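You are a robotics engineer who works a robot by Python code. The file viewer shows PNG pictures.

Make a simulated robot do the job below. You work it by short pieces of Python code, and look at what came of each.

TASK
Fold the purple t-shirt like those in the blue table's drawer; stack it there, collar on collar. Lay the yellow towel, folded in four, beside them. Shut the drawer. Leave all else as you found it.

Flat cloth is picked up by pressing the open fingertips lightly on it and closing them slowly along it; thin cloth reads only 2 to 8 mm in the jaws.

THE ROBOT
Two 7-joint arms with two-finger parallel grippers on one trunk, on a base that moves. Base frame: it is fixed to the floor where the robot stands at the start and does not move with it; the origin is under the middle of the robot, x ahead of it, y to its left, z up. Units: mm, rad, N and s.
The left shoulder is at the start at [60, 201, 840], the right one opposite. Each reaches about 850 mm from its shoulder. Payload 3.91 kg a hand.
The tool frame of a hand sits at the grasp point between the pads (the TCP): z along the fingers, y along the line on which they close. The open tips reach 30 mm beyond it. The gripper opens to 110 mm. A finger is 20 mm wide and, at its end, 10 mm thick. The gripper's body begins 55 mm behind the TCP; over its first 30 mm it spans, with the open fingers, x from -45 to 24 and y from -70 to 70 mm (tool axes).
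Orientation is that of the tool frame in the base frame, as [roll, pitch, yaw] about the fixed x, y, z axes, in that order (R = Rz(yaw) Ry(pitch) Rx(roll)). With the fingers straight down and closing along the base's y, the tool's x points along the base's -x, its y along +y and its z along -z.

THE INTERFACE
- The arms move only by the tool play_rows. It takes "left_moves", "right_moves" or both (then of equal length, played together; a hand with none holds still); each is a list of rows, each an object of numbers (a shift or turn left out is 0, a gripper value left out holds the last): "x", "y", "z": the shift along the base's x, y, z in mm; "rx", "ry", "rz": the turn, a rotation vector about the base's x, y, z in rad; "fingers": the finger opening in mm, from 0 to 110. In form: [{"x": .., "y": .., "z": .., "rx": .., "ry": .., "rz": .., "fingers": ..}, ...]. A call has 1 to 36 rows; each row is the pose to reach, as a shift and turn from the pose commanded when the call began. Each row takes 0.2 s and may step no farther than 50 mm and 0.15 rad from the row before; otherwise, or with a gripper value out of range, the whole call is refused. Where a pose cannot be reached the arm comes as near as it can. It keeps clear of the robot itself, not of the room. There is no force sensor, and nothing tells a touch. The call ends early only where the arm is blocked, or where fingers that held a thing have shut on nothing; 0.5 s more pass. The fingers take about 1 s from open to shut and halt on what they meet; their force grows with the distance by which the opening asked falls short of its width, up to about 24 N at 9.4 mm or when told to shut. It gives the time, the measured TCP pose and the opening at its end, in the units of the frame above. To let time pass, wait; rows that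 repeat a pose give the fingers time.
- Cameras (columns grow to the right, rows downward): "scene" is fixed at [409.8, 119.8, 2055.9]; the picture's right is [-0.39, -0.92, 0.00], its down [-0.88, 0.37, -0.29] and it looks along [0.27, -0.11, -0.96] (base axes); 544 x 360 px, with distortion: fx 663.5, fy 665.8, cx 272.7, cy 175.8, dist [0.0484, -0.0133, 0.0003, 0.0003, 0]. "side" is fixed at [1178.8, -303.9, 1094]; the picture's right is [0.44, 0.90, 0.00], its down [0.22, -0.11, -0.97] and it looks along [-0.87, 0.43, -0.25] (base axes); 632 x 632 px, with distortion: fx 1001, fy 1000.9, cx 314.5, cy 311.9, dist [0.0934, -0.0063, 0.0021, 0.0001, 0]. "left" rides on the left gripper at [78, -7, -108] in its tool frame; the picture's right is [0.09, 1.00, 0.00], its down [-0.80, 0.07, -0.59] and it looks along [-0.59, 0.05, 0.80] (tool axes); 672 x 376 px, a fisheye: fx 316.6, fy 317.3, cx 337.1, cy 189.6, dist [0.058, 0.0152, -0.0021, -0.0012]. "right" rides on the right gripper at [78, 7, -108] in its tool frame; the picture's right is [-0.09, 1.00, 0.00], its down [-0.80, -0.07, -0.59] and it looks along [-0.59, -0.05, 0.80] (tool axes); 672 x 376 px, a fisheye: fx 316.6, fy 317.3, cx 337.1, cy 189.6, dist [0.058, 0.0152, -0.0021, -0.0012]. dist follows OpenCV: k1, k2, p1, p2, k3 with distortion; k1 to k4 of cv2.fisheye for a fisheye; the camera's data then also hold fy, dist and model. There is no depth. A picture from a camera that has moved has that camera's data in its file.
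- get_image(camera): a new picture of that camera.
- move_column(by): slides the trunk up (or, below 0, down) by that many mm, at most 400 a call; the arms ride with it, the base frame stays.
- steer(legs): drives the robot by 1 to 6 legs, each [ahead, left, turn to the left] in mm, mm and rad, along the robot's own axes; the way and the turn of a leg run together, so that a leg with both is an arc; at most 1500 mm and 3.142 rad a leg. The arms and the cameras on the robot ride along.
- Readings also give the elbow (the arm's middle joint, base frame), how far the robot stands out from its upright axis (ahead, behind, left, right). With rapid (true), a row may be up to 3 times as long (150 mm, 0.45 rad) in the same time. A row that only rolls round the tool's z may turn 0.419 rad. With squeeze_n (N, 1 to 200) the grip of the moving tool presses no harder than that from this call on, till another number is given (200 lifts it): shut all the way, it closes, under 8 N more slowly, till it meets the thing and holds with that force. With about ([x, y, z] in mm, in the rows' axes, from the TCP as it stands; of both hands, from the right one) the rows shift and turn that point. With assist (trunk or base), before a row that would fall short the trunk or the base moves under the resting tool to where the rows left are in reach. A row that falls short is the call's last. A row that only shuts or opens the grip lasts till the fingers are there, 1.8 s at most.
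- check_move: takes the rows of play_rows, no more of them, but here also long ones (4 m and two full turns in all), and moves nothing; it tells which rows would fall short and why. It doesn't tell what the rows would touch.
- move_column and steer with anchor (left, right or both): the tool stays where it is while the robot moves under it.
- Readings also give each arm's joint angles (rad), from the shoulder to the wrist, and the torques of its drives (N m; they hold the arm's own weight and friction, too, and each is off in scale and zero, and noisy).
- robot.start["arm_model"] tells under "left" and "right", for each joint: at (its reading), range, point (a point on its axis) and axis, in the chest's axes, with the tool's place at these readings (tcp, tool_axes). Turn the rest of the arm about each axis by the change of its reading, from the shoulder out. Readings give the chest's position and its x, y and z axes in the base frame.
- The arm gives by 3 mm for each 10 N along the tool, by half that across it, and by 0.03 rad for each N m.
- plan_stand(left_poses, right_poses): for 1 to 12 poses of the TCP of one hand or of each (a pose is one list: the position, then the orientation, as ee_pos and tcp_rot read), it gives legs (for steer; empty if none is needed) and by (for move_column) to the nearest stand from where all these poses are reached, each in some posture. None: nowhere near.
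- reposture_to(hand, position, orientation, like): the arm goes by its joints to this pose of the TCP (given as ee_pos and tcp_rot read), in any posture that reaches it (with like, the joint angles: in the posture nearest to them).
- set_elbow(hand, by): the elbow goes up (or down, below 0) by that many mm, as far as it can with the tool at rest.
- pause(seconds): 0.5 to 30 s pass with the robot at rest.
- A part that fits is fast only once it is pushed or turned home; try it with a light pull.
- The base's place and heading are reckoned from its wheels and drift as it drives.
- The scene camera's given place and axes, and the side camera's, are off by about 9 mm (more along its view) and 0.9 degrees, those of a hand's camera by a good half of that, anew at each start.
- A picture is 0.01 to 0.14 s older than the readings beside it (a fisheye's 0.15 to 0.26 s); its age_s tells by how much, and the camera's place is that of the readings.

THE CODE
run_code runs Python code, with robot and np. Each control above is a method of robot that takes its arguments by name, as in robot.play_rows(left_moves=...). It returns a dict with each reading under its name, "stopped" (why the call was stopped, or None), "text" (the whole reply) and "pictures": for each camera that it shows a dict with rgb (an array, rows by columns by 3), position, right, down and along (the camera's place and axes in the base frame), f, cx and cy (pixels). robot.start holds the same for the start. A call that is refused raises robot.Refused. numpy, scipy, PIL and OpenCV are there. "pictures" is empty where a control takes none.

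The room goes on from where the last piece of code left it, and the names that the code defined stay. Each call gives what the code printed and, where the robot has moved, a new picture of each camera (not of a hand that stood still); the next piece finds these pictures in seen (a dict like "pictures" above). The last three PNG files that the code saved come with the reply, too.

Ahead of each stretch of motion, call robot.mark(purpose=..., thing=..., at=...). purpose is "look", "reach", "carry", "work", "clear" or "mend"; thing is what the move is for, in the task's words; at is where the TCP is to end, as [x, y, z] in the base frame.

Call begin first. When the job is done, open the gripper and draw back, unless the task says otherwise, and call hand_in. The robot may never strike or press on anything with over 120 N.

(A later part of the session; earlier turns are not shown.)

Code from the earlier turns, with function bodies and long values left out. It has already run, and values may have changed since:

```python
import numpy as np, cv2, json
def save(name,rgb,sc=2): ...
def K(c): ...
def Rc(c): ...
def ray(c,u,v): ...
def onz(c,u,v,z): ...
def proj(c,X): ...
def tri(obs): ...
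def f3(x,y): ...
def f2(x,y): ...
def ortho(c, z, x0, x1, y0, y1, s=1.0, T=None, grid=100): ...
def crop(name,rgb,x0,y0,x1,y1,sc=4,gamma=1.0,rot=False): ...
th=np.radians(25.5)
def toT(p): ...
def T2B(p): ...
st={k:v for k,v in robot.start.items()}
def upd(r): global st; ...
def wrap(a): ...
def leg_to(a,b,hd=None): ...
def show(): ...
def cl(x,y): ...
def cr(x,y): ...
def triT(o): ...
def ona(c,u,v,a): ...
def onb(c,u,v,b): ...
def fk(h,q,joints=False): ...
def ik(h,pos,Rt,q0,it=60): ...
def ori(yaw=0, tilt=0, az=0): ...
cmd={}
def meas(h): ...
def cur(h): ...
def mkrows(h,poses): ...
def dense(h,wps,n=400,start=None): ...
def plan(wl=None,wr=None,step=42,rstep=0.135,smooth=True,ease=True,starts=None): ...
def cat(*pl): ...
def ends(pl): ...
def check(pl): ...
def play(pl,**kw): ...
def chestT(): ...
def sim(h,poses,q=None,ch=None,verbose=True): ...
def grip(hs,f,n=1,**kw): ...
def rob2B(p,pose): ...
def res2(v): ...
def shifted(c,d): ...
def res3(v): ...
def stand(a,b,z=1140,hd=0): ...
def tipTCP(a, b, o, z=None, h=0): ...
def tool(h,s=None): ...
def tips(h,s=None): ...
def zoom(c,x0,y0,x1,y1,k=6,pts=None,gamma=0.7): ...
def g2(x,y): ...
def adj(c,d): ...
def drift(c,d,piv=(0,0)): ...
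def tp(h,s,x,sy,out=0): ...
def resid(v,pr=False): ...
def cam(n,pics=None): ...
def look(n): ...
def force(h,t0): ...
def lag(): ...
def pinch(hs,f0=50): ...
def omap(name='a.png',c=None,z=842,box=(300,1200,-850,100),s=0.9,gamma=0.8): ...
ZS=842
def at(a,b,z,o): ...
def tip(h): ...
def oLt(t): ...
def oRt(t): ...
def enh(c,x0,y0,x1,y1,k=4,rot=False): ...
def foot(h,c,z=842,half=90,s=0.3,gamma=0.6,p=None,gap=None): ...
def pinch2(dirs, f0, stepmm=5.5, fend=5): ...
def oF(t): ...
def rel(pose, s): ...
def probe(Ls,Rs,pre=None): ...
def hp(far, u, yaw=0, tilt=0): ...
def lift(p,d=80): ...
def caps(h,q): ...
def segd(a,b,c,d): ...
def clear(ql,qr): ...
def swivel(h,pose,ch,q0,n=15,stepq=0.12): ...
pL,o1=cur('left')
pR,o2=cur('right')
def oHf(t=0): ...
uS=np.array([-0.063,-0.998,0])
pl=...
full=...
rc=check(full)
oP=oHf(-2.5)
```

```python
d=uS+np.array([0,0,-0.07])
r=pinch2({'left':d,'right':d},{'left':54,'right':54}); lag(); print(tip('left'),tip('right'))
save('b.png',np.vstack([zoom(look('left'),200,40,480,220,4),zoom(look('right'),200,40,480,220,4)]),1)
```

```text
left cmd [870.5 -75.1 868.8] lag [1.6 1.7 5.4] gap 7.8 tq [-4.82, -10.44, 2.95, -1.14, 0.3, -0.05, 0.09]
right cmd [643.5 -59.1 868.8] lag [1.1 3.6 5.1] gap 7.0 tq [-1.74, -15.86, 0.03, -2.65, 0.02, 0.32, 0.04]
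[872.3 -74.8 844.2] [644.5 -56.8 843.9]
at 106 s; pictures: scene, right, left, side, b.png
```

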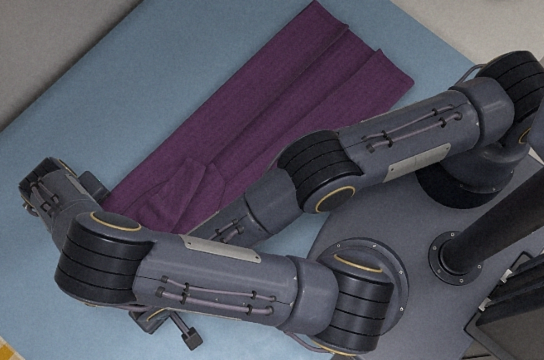

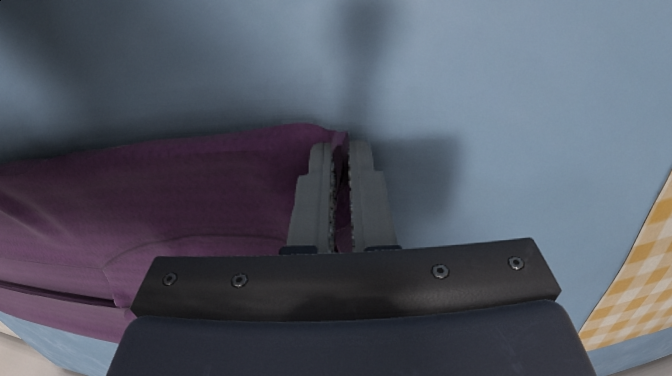

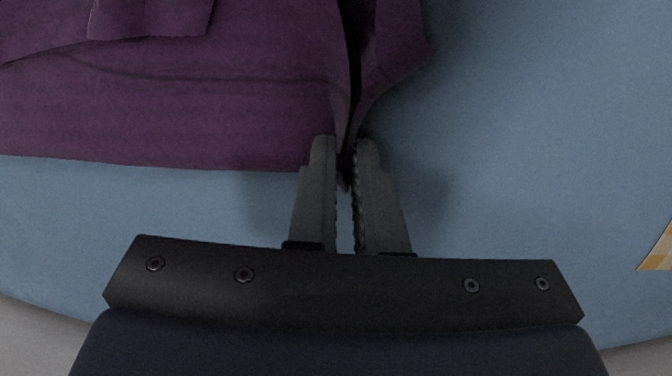

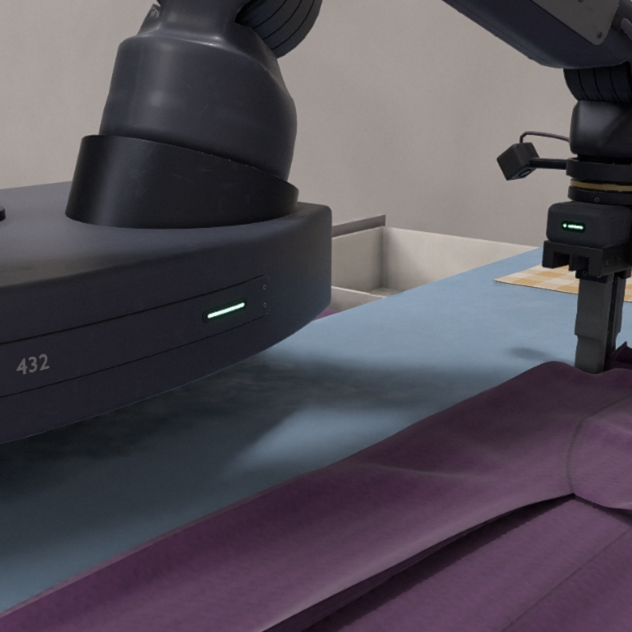

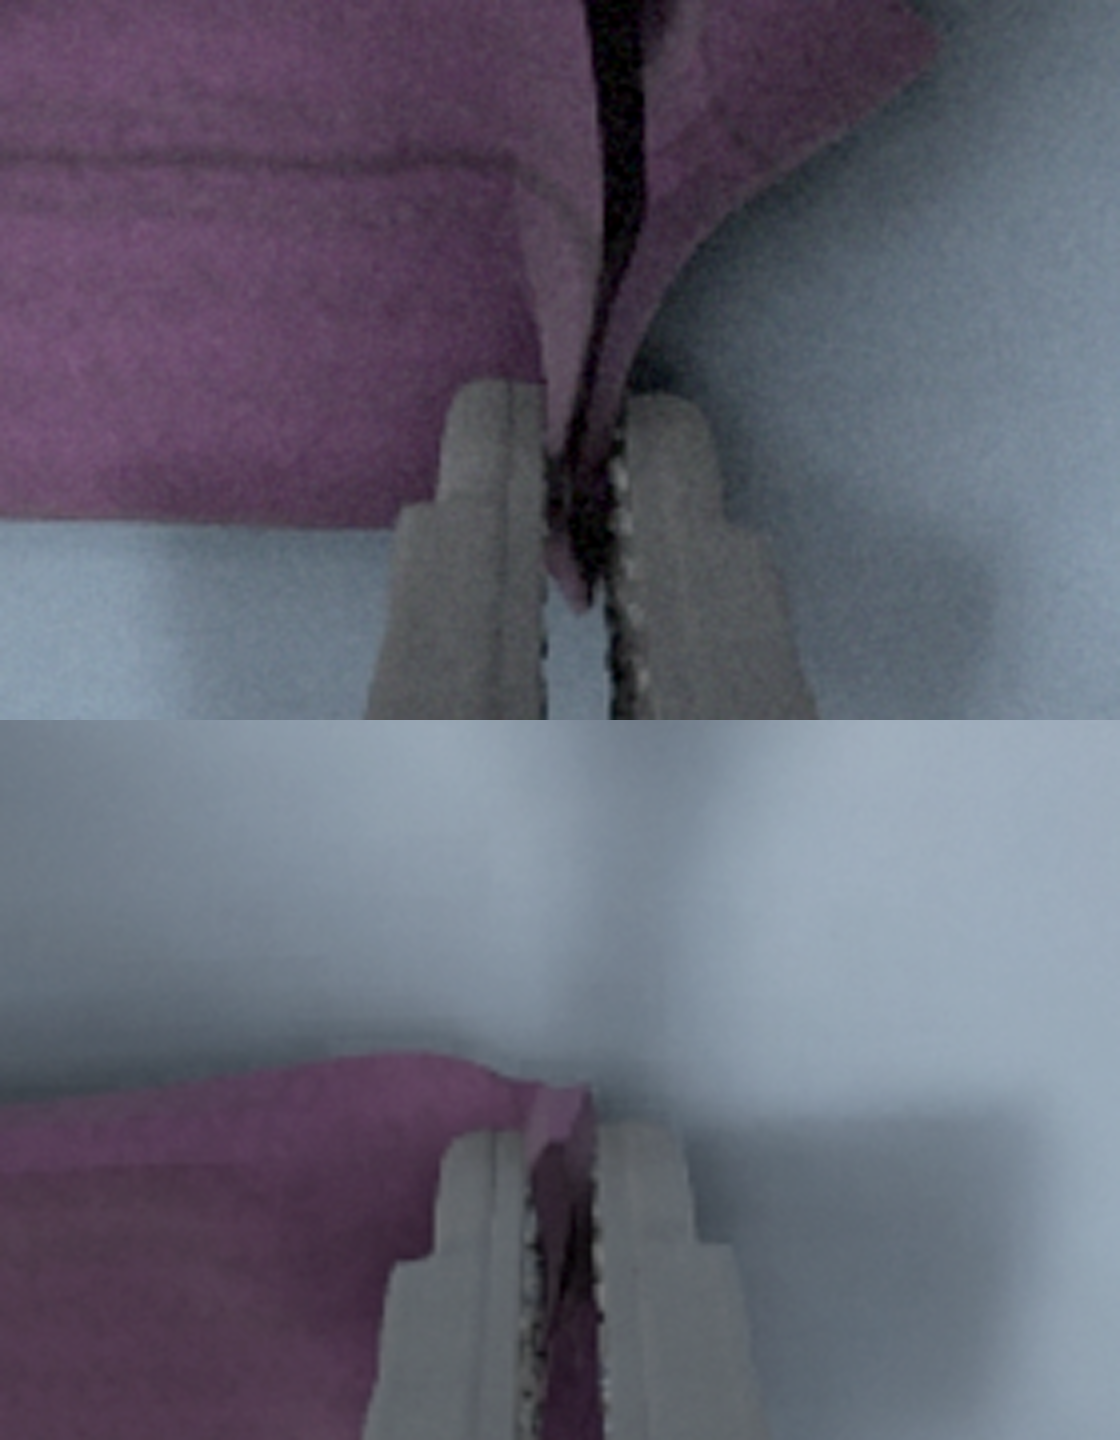

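```python
hL=np.array([871.5,-75,0.]); hR=np.array([644.5,-59,0.])
def hw(p0,ds,h,t): o=oHf(t); p=p0+uS*ds; return (at(p[0],p[1],ZS+h,o),o)
robot.mark(purpose='work',thing='the purple t-shirt, half fold',at=list(T2B(hw(hL,595,20,12)[0])))
W=[(12,22,-1),(130,135,2),(270,262,4),(320,268,5)]
pl=plan(wl=[hw(hL,*w) for w in W],wr=[hw(hR,*w) for w in W],step=30)
rc=check(pl)
if 'every row' in rc['text']: r=play(pl); lag()
omap(c=look('scene'))
```

```text
16 rows: every row is in reach
left cmd [ 851.2 -397.  1139.9] lag [ 0.2 -0.9  0.2] gap 7.0 tq [-4.79, -14.29, 3.53, -5.24, -0.02, -0.09, 0.0]
right cmd [ 624.2 -381.  1139.9] lag [0.4 0.5 0. ] gap 4.9 tq [-2.21, -6.94, 1.11, -9.26, 0.05, 0.04, 0.04]
at 110 s; pictures: scene, right, left, side, a.png
```

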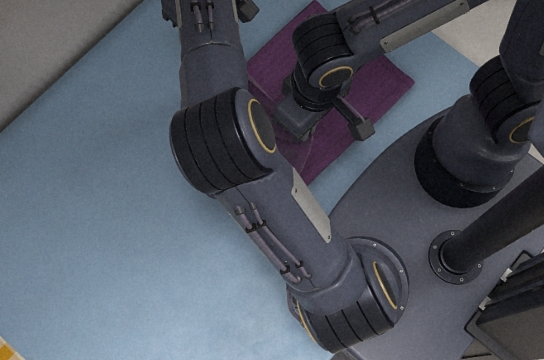

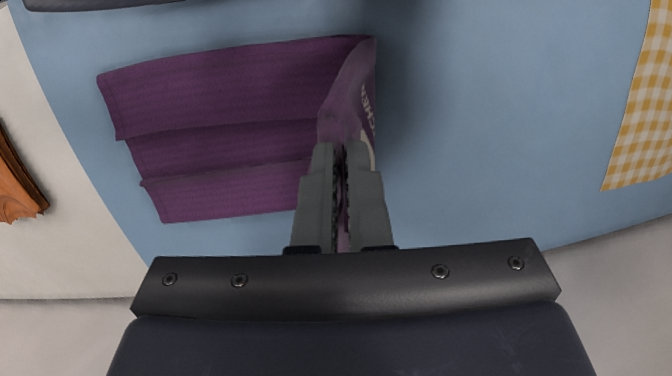

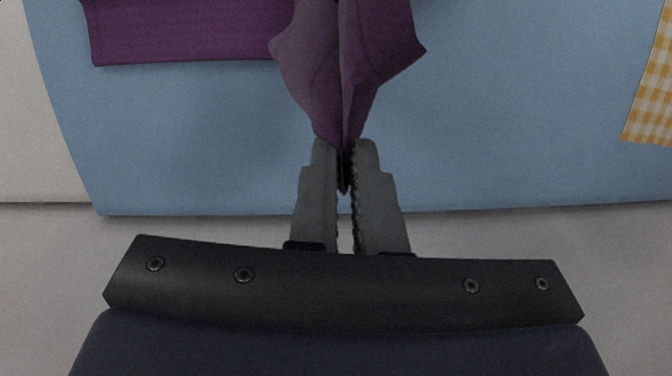

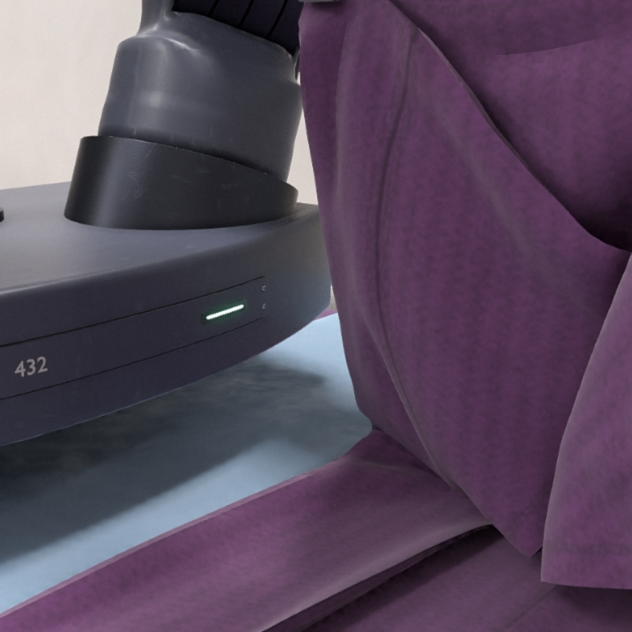

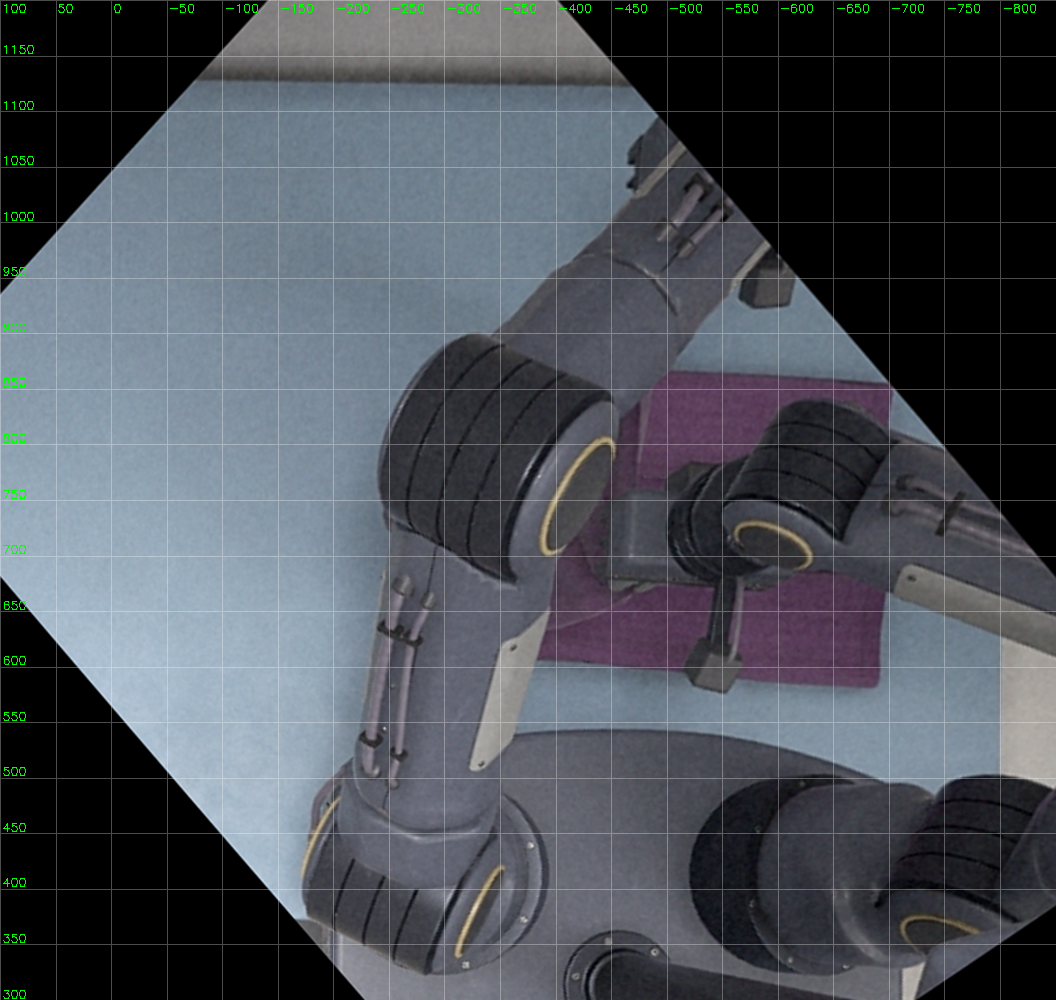

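```python
W=[(450,150,8),(588,24,12)]
pl=plan(wl=[hw(hL,*w) for w in W],wr=[hw(hR,*w) for w in W],step=28)
rc=check(pl)
if 'every row' in rc['text']: r=play(pl); lag()
omap(c=look('scene'))
save('b.png',np.vstack([zoom(look('left'),100,0,600,260,2.5),zoom(look('right'),100,0,600,260,2.5)]),1)
```

```text
14 rows: every row is in reach
left cmd [ 834.1 -668.   895.3] lag [ 0.4 -2.5  0.3] gap 7.2 tq [-5.73, -21.12, 0.99, -5.64, -0.17, 0.03, 0.03]
right cmd [ 607.1 -652.   895.3] lag [0.1 0.3 0.3] gap 5.2 tq [-2.97, -9.99, 0.53, 0.38, 0.08, 0.05, 0.06]
at 116 s; pictures: scene, right, left, side, a.png, b.png
```

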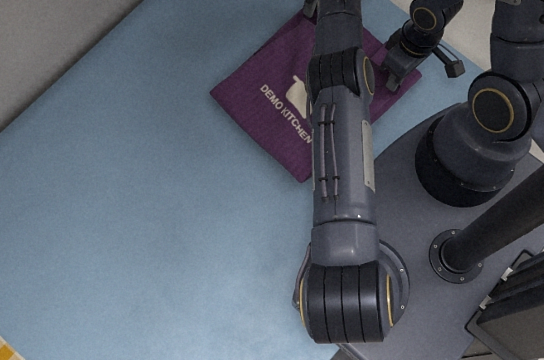

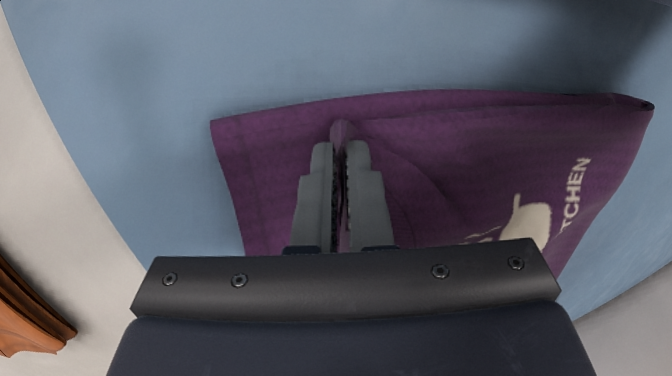

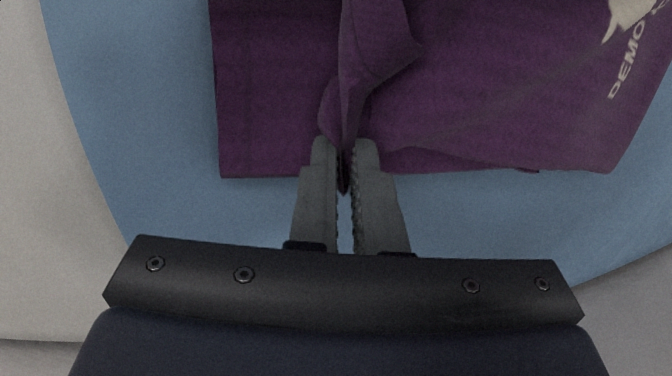

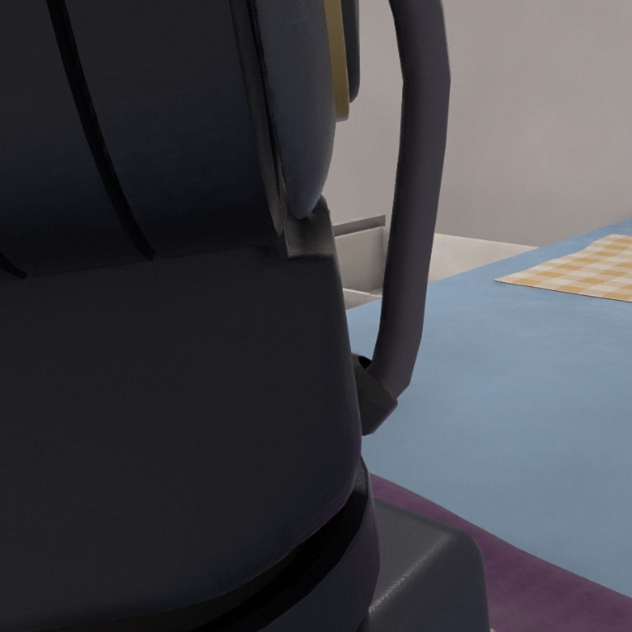

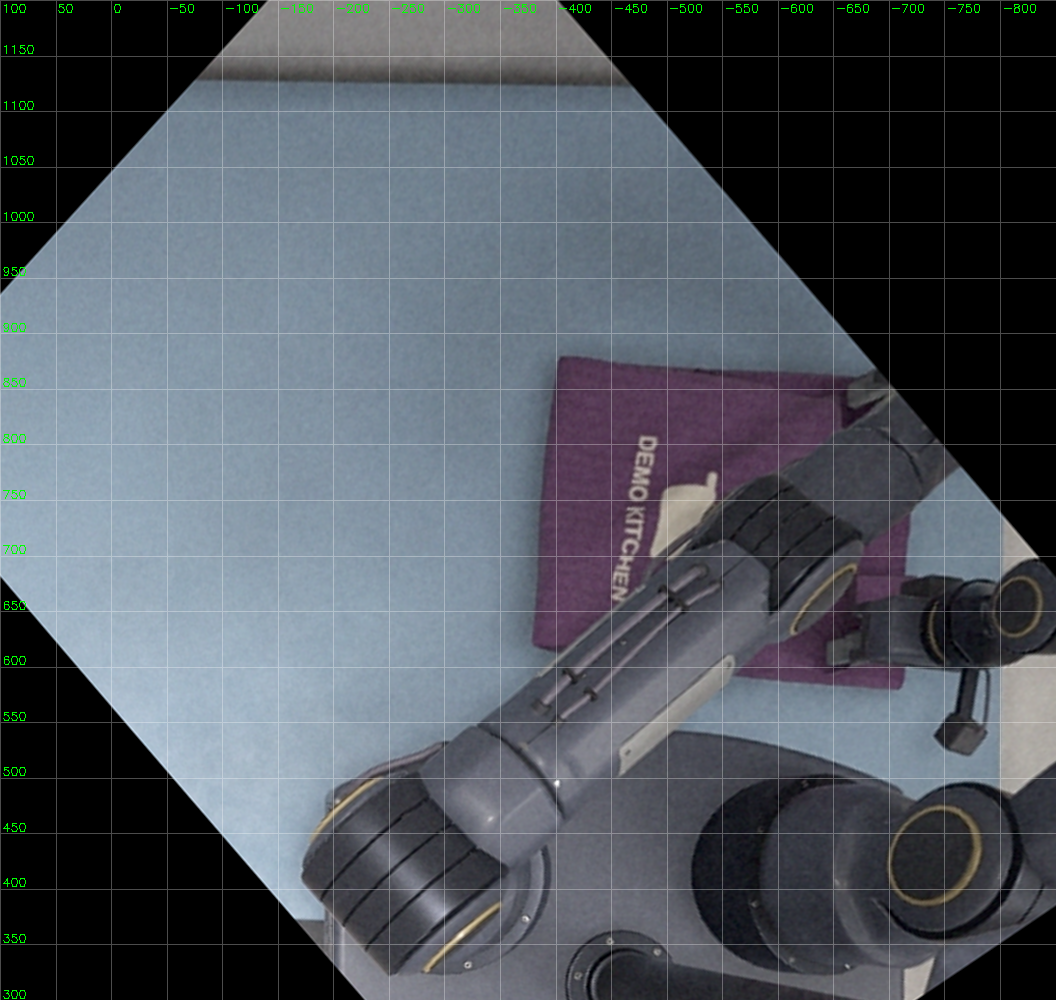

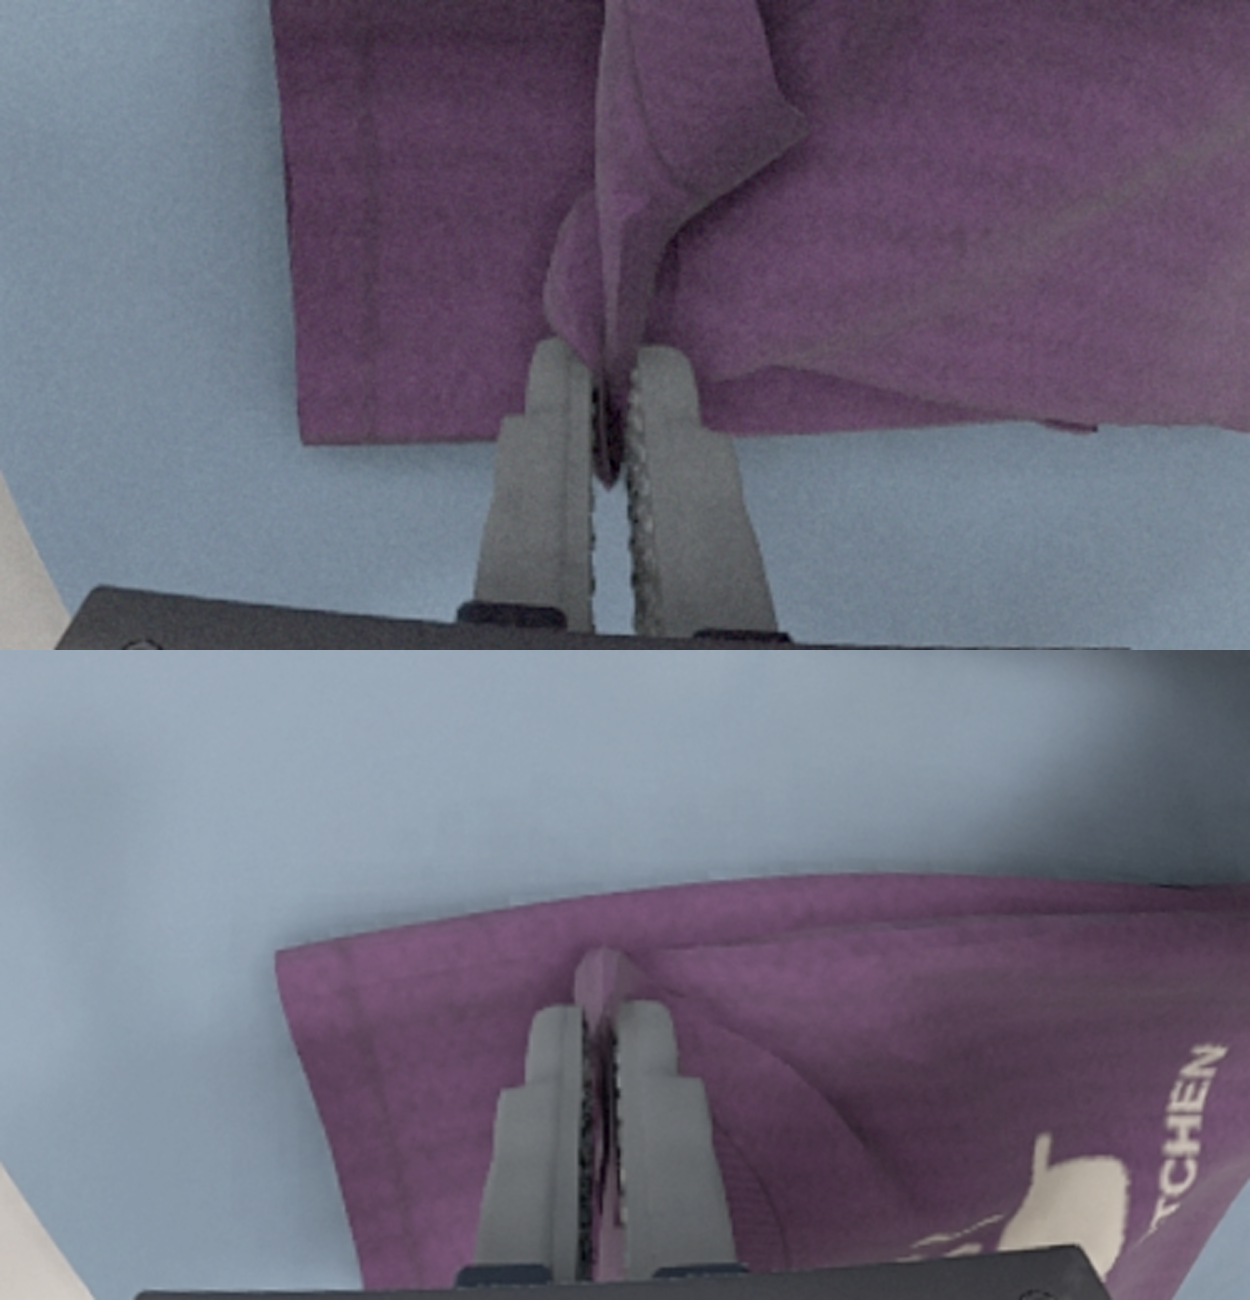

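```python
robot.mark(purpose='clear',thing='the purple t-shirt',at=list(T2B(hw(hL,620,100,-8)[0])))
pl={'left':[(*hw(hL,589,22,12),16),(*hw(hL,591,21,11),26),(*hw(hL,594,21,10),34),(*hw(hL,598,21,8),34)],
    'right':[(*hw(hR,589,22,12),16),(*hw(hR,591,21,11),26),(*hw(hR,594,21,10),34),(*hw(hR,598,21,8),34)]}
W=[(625,19,0),(660,18,-9),(668,40,-10),(600,120,-8)]
pl=cat(pl,plan(wl=[hw(hL,*w) for w in W],wr=[hw(hR,*w) for w in W],step=18,starts=ends(pl)))
rc=check(pl)
if 'every row' in rc['text']: r=play(pl); lag()
omap(c=look('scene'),z=855,box=(500,950,-850,-300),s=0.5)
omap('b.png',look('right'),z=855,box=(500,950,-850,-300),s=0.5,gamma=0.6)
```

```text
16 rows: every row is in reach
left cmd [ 834.  -669.6  991.7] lag [ 0.9 -0.2 -0.3] gap 33.9 tq [-5.23, -19.81, 3.23, -4.6, 0.15, -0.21, -0.01]
right cmd [ 607.  -653.6  991.7] lag [-0.4  0.4  0.2] gap 33.9 tq [-1.57, -2.11, 0.34, -4.74, -0.03, 0.05, -0.01]
at 121 s; pictures: scene, right, left, side, a.png, b.png
```

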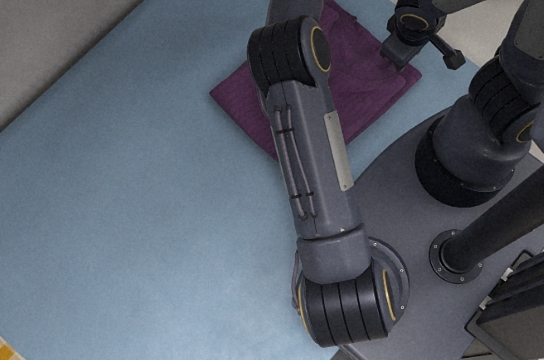

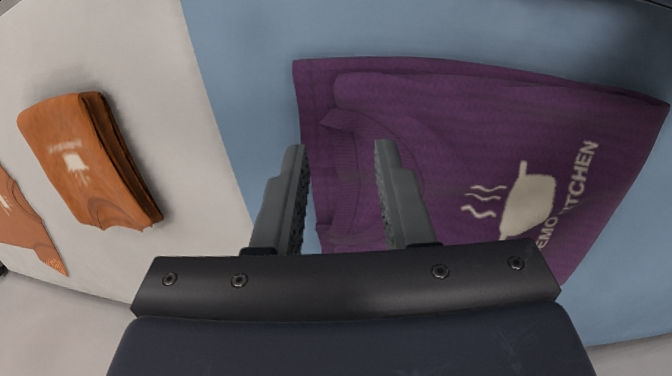

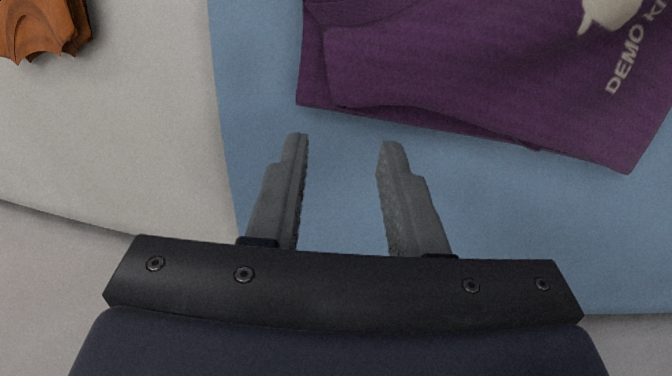

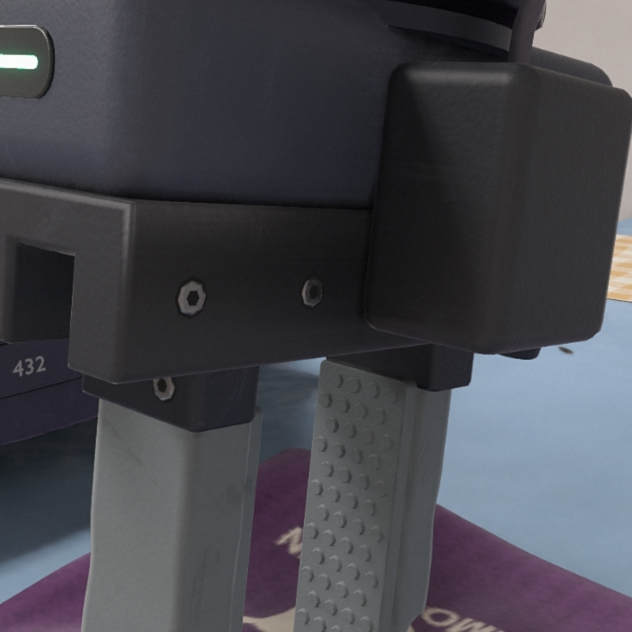

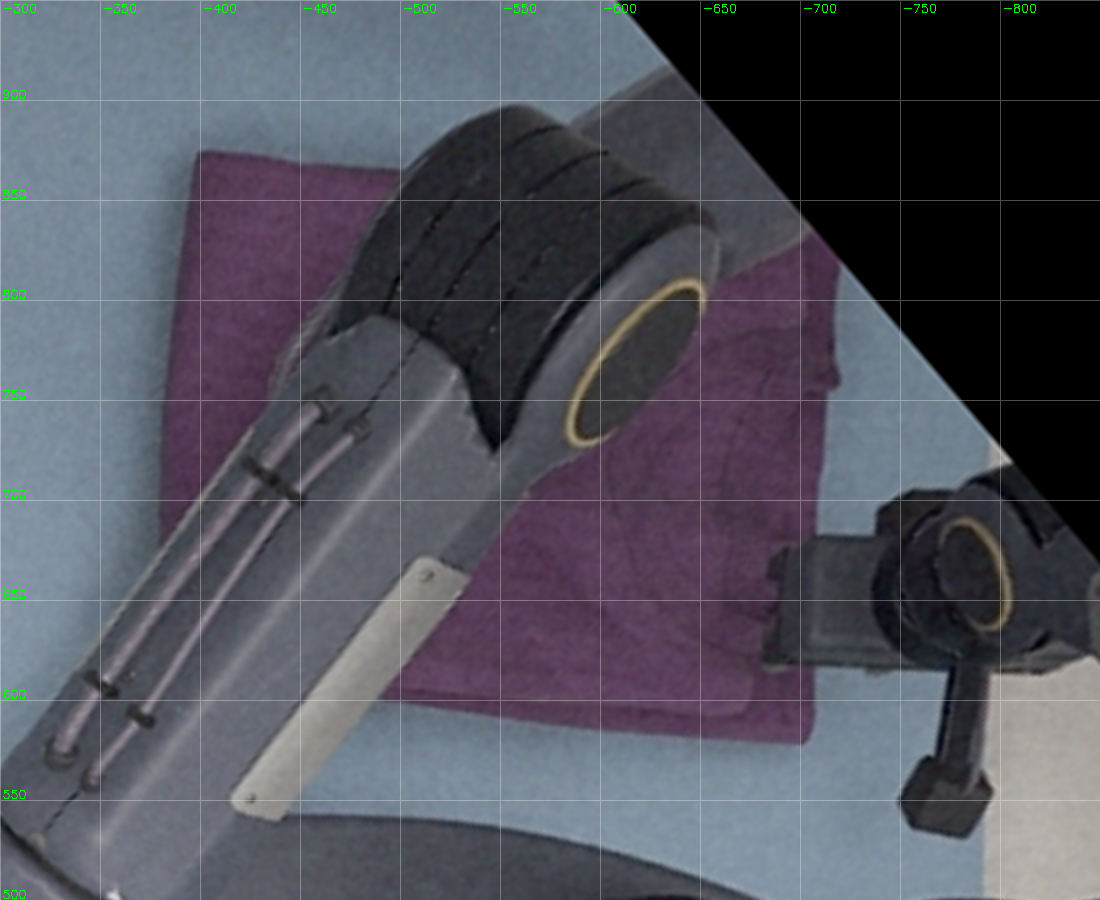

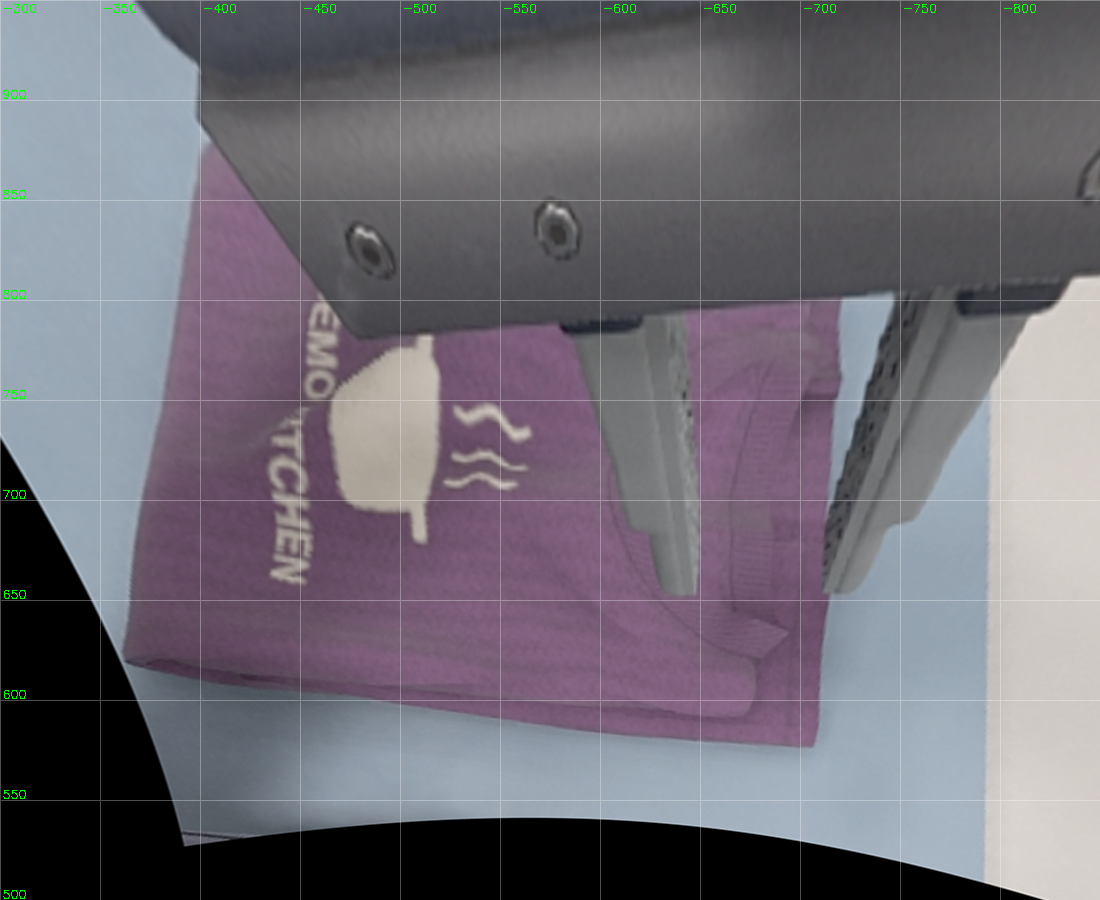

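```python
def oK(t=0,yaw=-5.5): return ori(yaw,t,90+yaw)
uK=np.array([np.sin(np.radians(-5.5)),-np.cos(np.radians(-5.5)),0])
oP=oK(-6)
robot.mark(purpose='reach',thing='the folded purple t-shirt',at=list(T2B([849,-409,874])))
pl=plan(wl=[(at(846,-440,ZS+105,oP),oP,56),(at(849,-408,ZS+60,oP),oP)],wr=[(at(634,-420,ZS+105,oP),oP,56),(at(640,-387,ZS+60,oP),oP)],step=40)
rc=check(pl)
if 'every row' in rc['text']: r=play(pl); lag()
save('a.png',np.hstack([foot('left',look('left'),z=856),foot('right',look('right'),z=858)]),1)
omap('b.png',look('scene'),z=855,box=(500,950,-850,-300),s=0.5)
```

```text
9 rows: every row is in reach
left cmd [ 849.3 -404.9  931.8] lag [1.1 0.1 0.3] gap 56.0 tq [-5.97, -15.14, 4.1, -3.55, 0.11, -0.12, 0.1]
right cmd [ 640.3 -383.9  931.8] lag [0.6 0.5 0.7] gap 55.7 tq [-2.27, -13.23, -1.01, -4.05, -0.07, 0.14, -0.02]
at 124 s; pictures: scene, right, left, side, a.png, b.png
```

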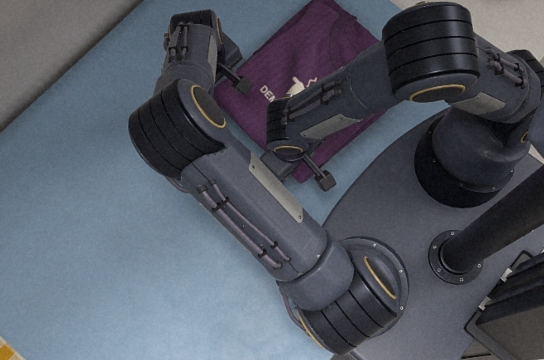

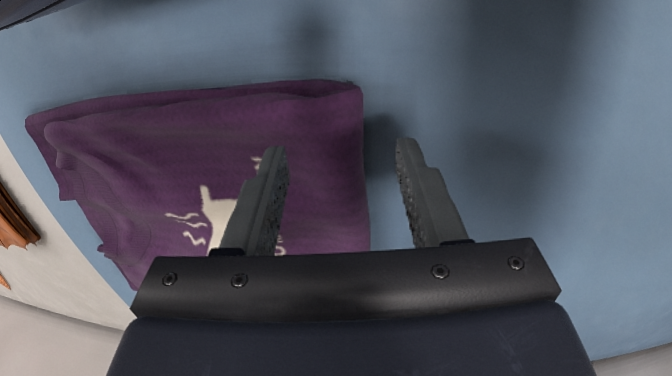

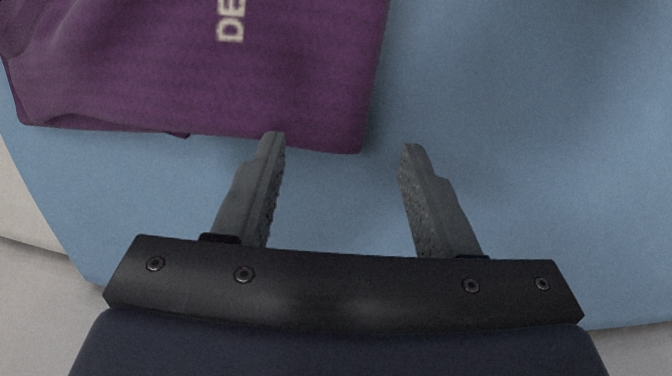

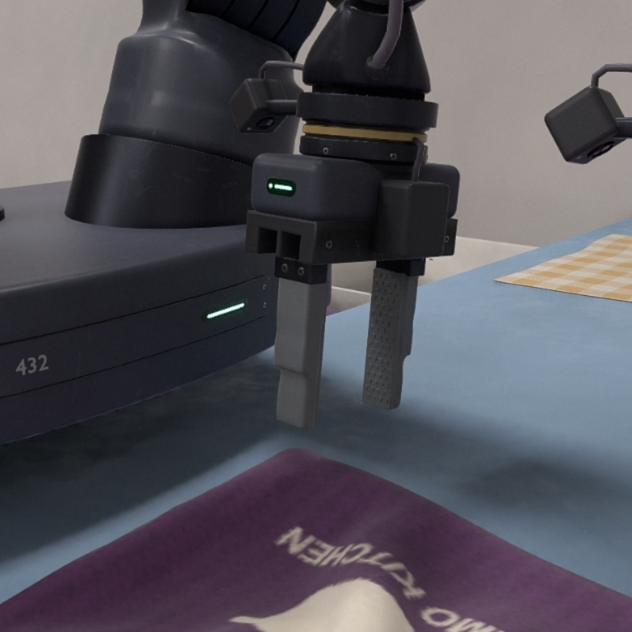

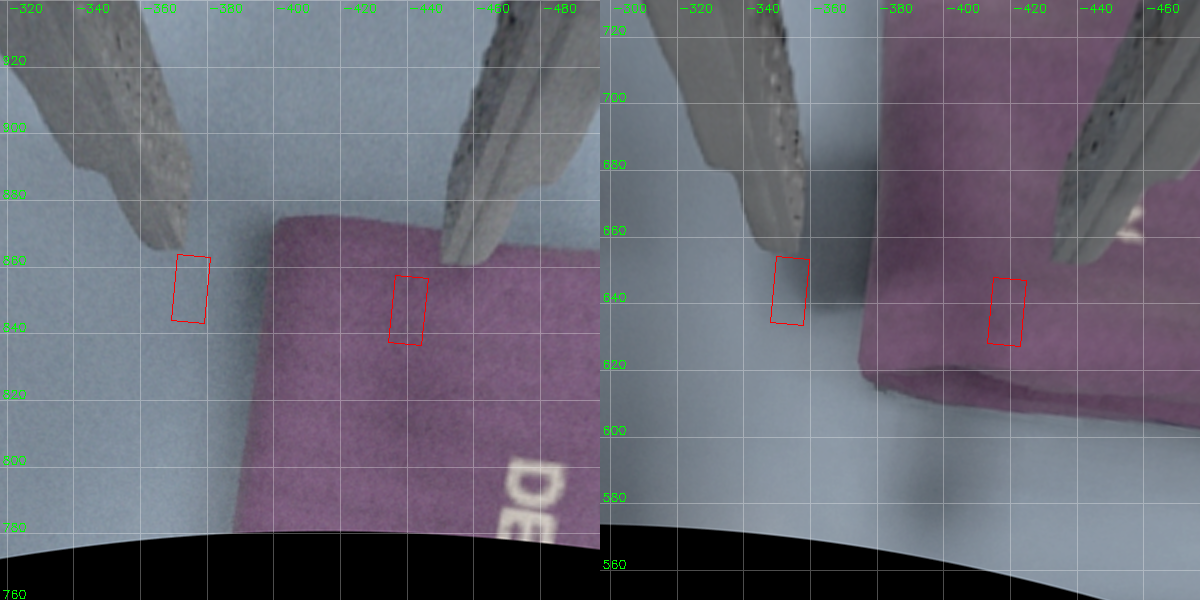

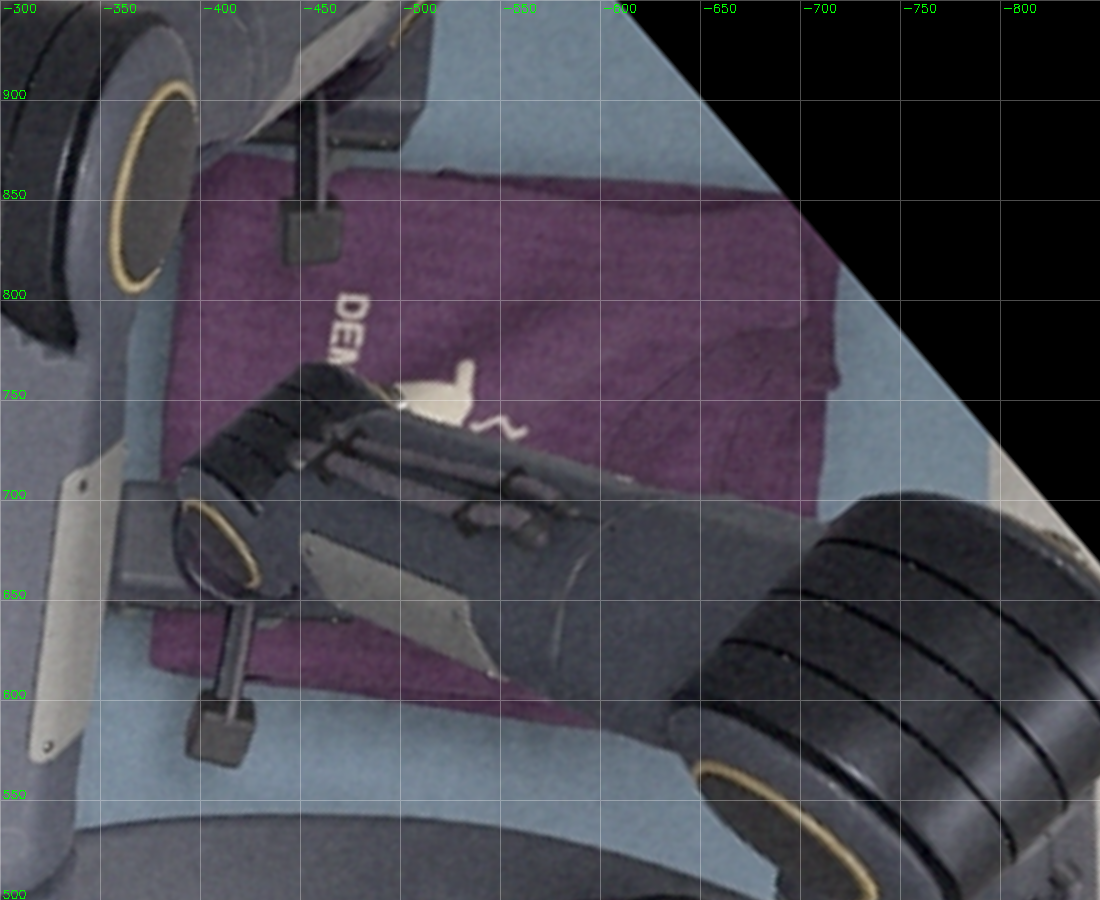

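```python
r=play(plan(wl=[(at(847,-411,ZS+18,oP),oP),(at(847,-411,842.5,oP),oP)],wr=[(at(641,-391,ZS+18,oP),oP),(at(641,-391,842.5,oP),oP)],step=15)); lag(); print(tip('left'),tip('right'))
d=uK+np.array([0,0,0.06])
r=pinch2({'left':d,'right':d},{'left':56,'right':56},fend=12); lag(); print(tip('left'),tip('right'))
save('b.png',np.vstack([zoom(look('left'),150,20,500,240,3),zoom(look('right'),150,20,500,240,3)]),1)
```

```text
left cmd [ 847.3 -407.9  872.3] lag [ 1.  -0.6  2.6] gap 56.0 tq [-5.07, -12.67, 3.55, -1.94, 0.09, 0.03, 0.02]
right cmd [ 641.3 -387.9  872.3] lag [0.2 0.6 2.7] gap 56.0 tq [-1.8, -11.87, -0.29, -3.1, 0.11, -0.12, 0.02]
[ 848.  -411.8  845.1] [ 641.2 -390.7  845.2]
left cmd [ 845.2 -429.8  873.7] lag [1.1 0.4 3.5] gap 7.5 tq [-5.48, -12.18, 3.26, -2.15, 0.03, -0.63, 0.02]
right cmd [ 639.2 -409.8  873.7] lag [1.3 1.7 3.6] gap 7.8 tq [-1.88, -10.27, -0.18, -0.3, 0.0, 0.33, 0.04]
[ 846.  -432.6  847.4] [ 640.2 -411.1  847.5]
at 128 s; pictures: scene, right, left, side, b.png
```

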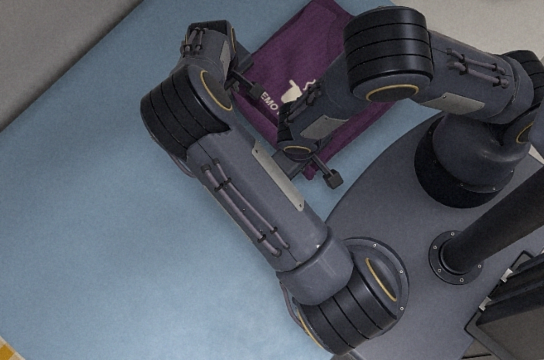

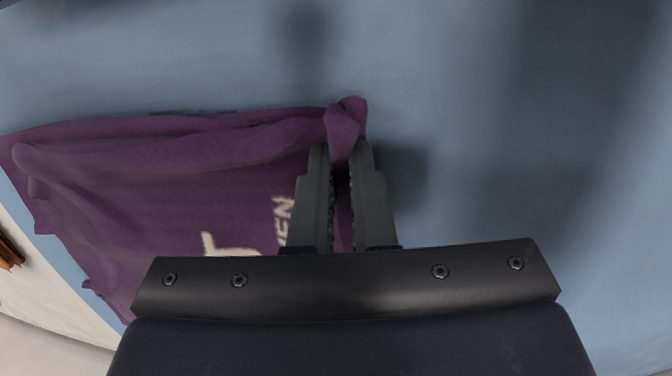

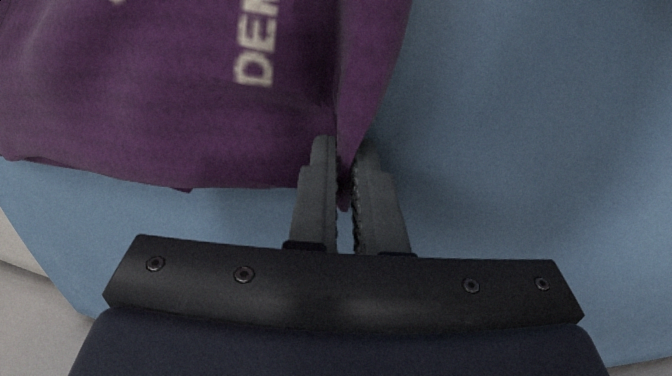

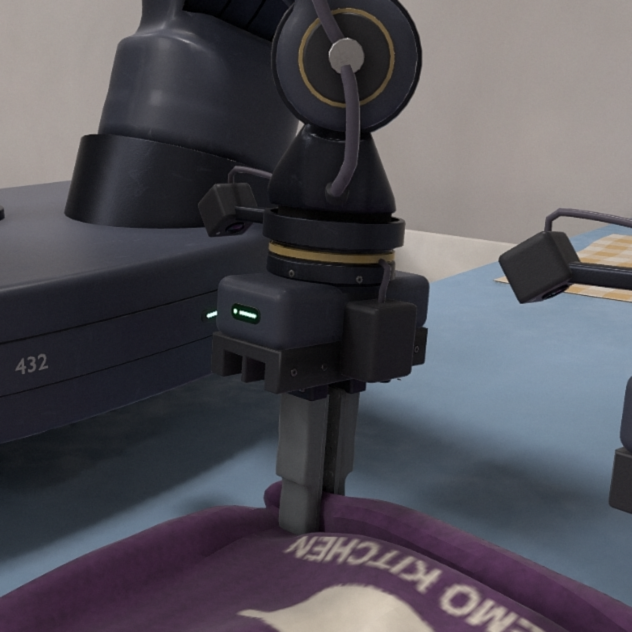

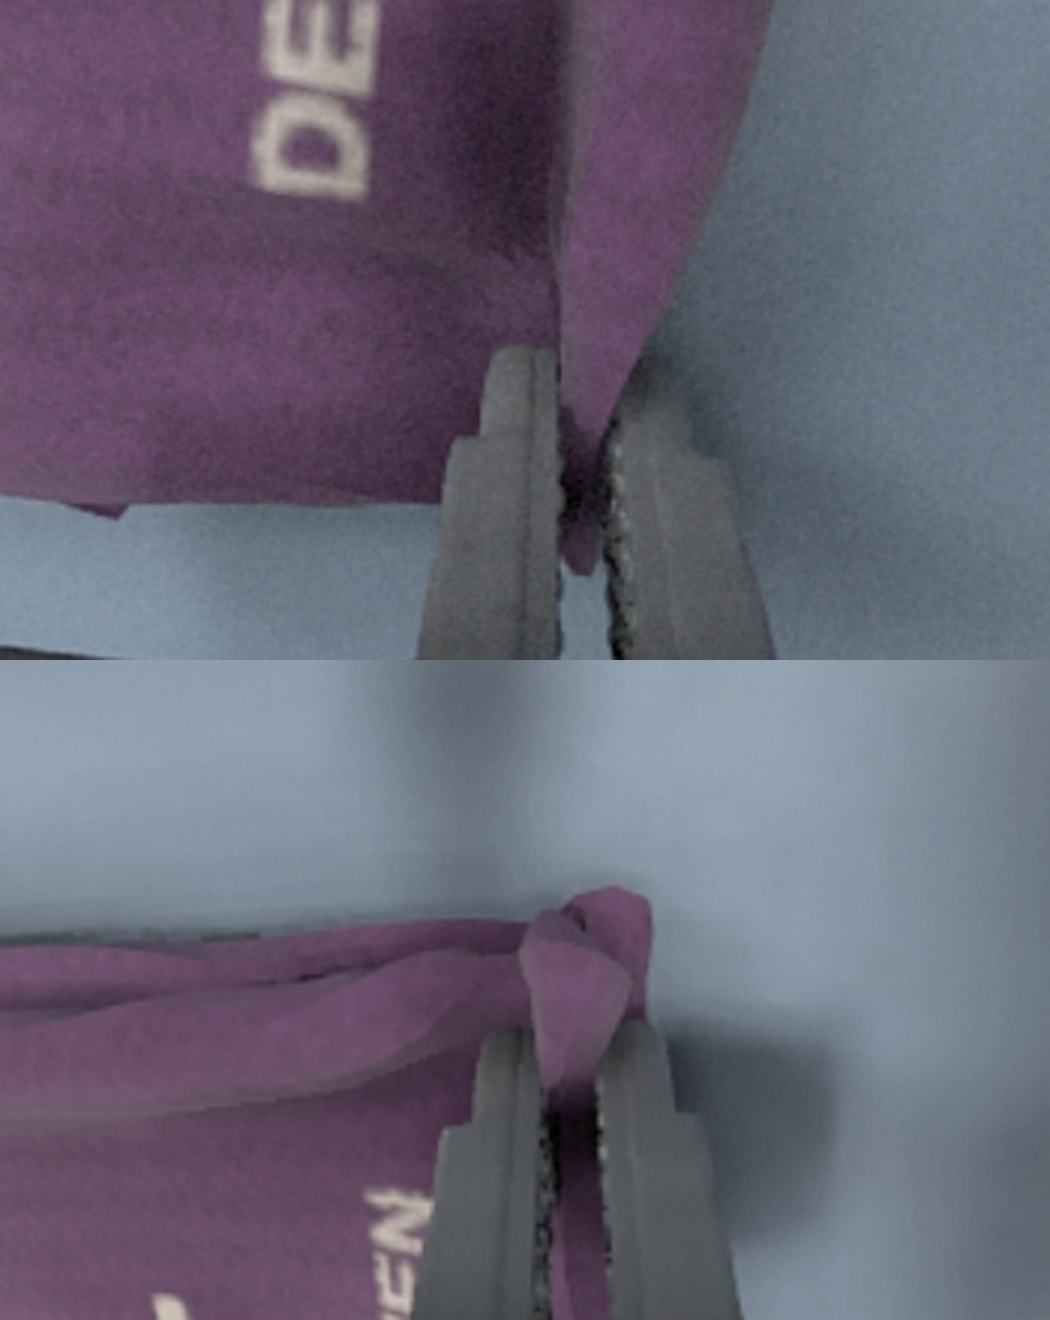

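```python
kL=np.array([845.5,-432.5,0]); kR=np.array([639.5,-412,0])
def kw(p0,ds,h,t): o=oK(t); p=p0+uK*ds; return (at(p[0],p[1],ZS+h,o),o)
robot.mark(purpose='carry',thing='the folded purple t-shirt',at=list(T2B([45,318,770])))
W=[(8,30,-5),(50,130,-2),(90,260,0),(90,345,0)]
pl=plan(wl=[kw(kL,*w) for w in W],wr=[kw(kR,*w) for w in W],step=26)
rc=check(pl)
if 'every row' in rc['text']: r=play(pl); lag()
```

```text
15 rows: every row is in reach
left cmd [ 836.9 -522.1 1217. ] lag [ 0.9 -0.4 -0.6] gap 7.0 tq [-5.99, -16.1, 3.05, -5.43, 0.0, -0.04, 0.15]
right cmd [ 630.9 -501.6 1217. ] lag [ 0.3  0.9 -0.2] gap 7.5 tq [-1.47, -0.19, 1.54, -9.6, 0.16, 0.11, 0.05]
at 133 s; pictures: scene, right, left, side
```

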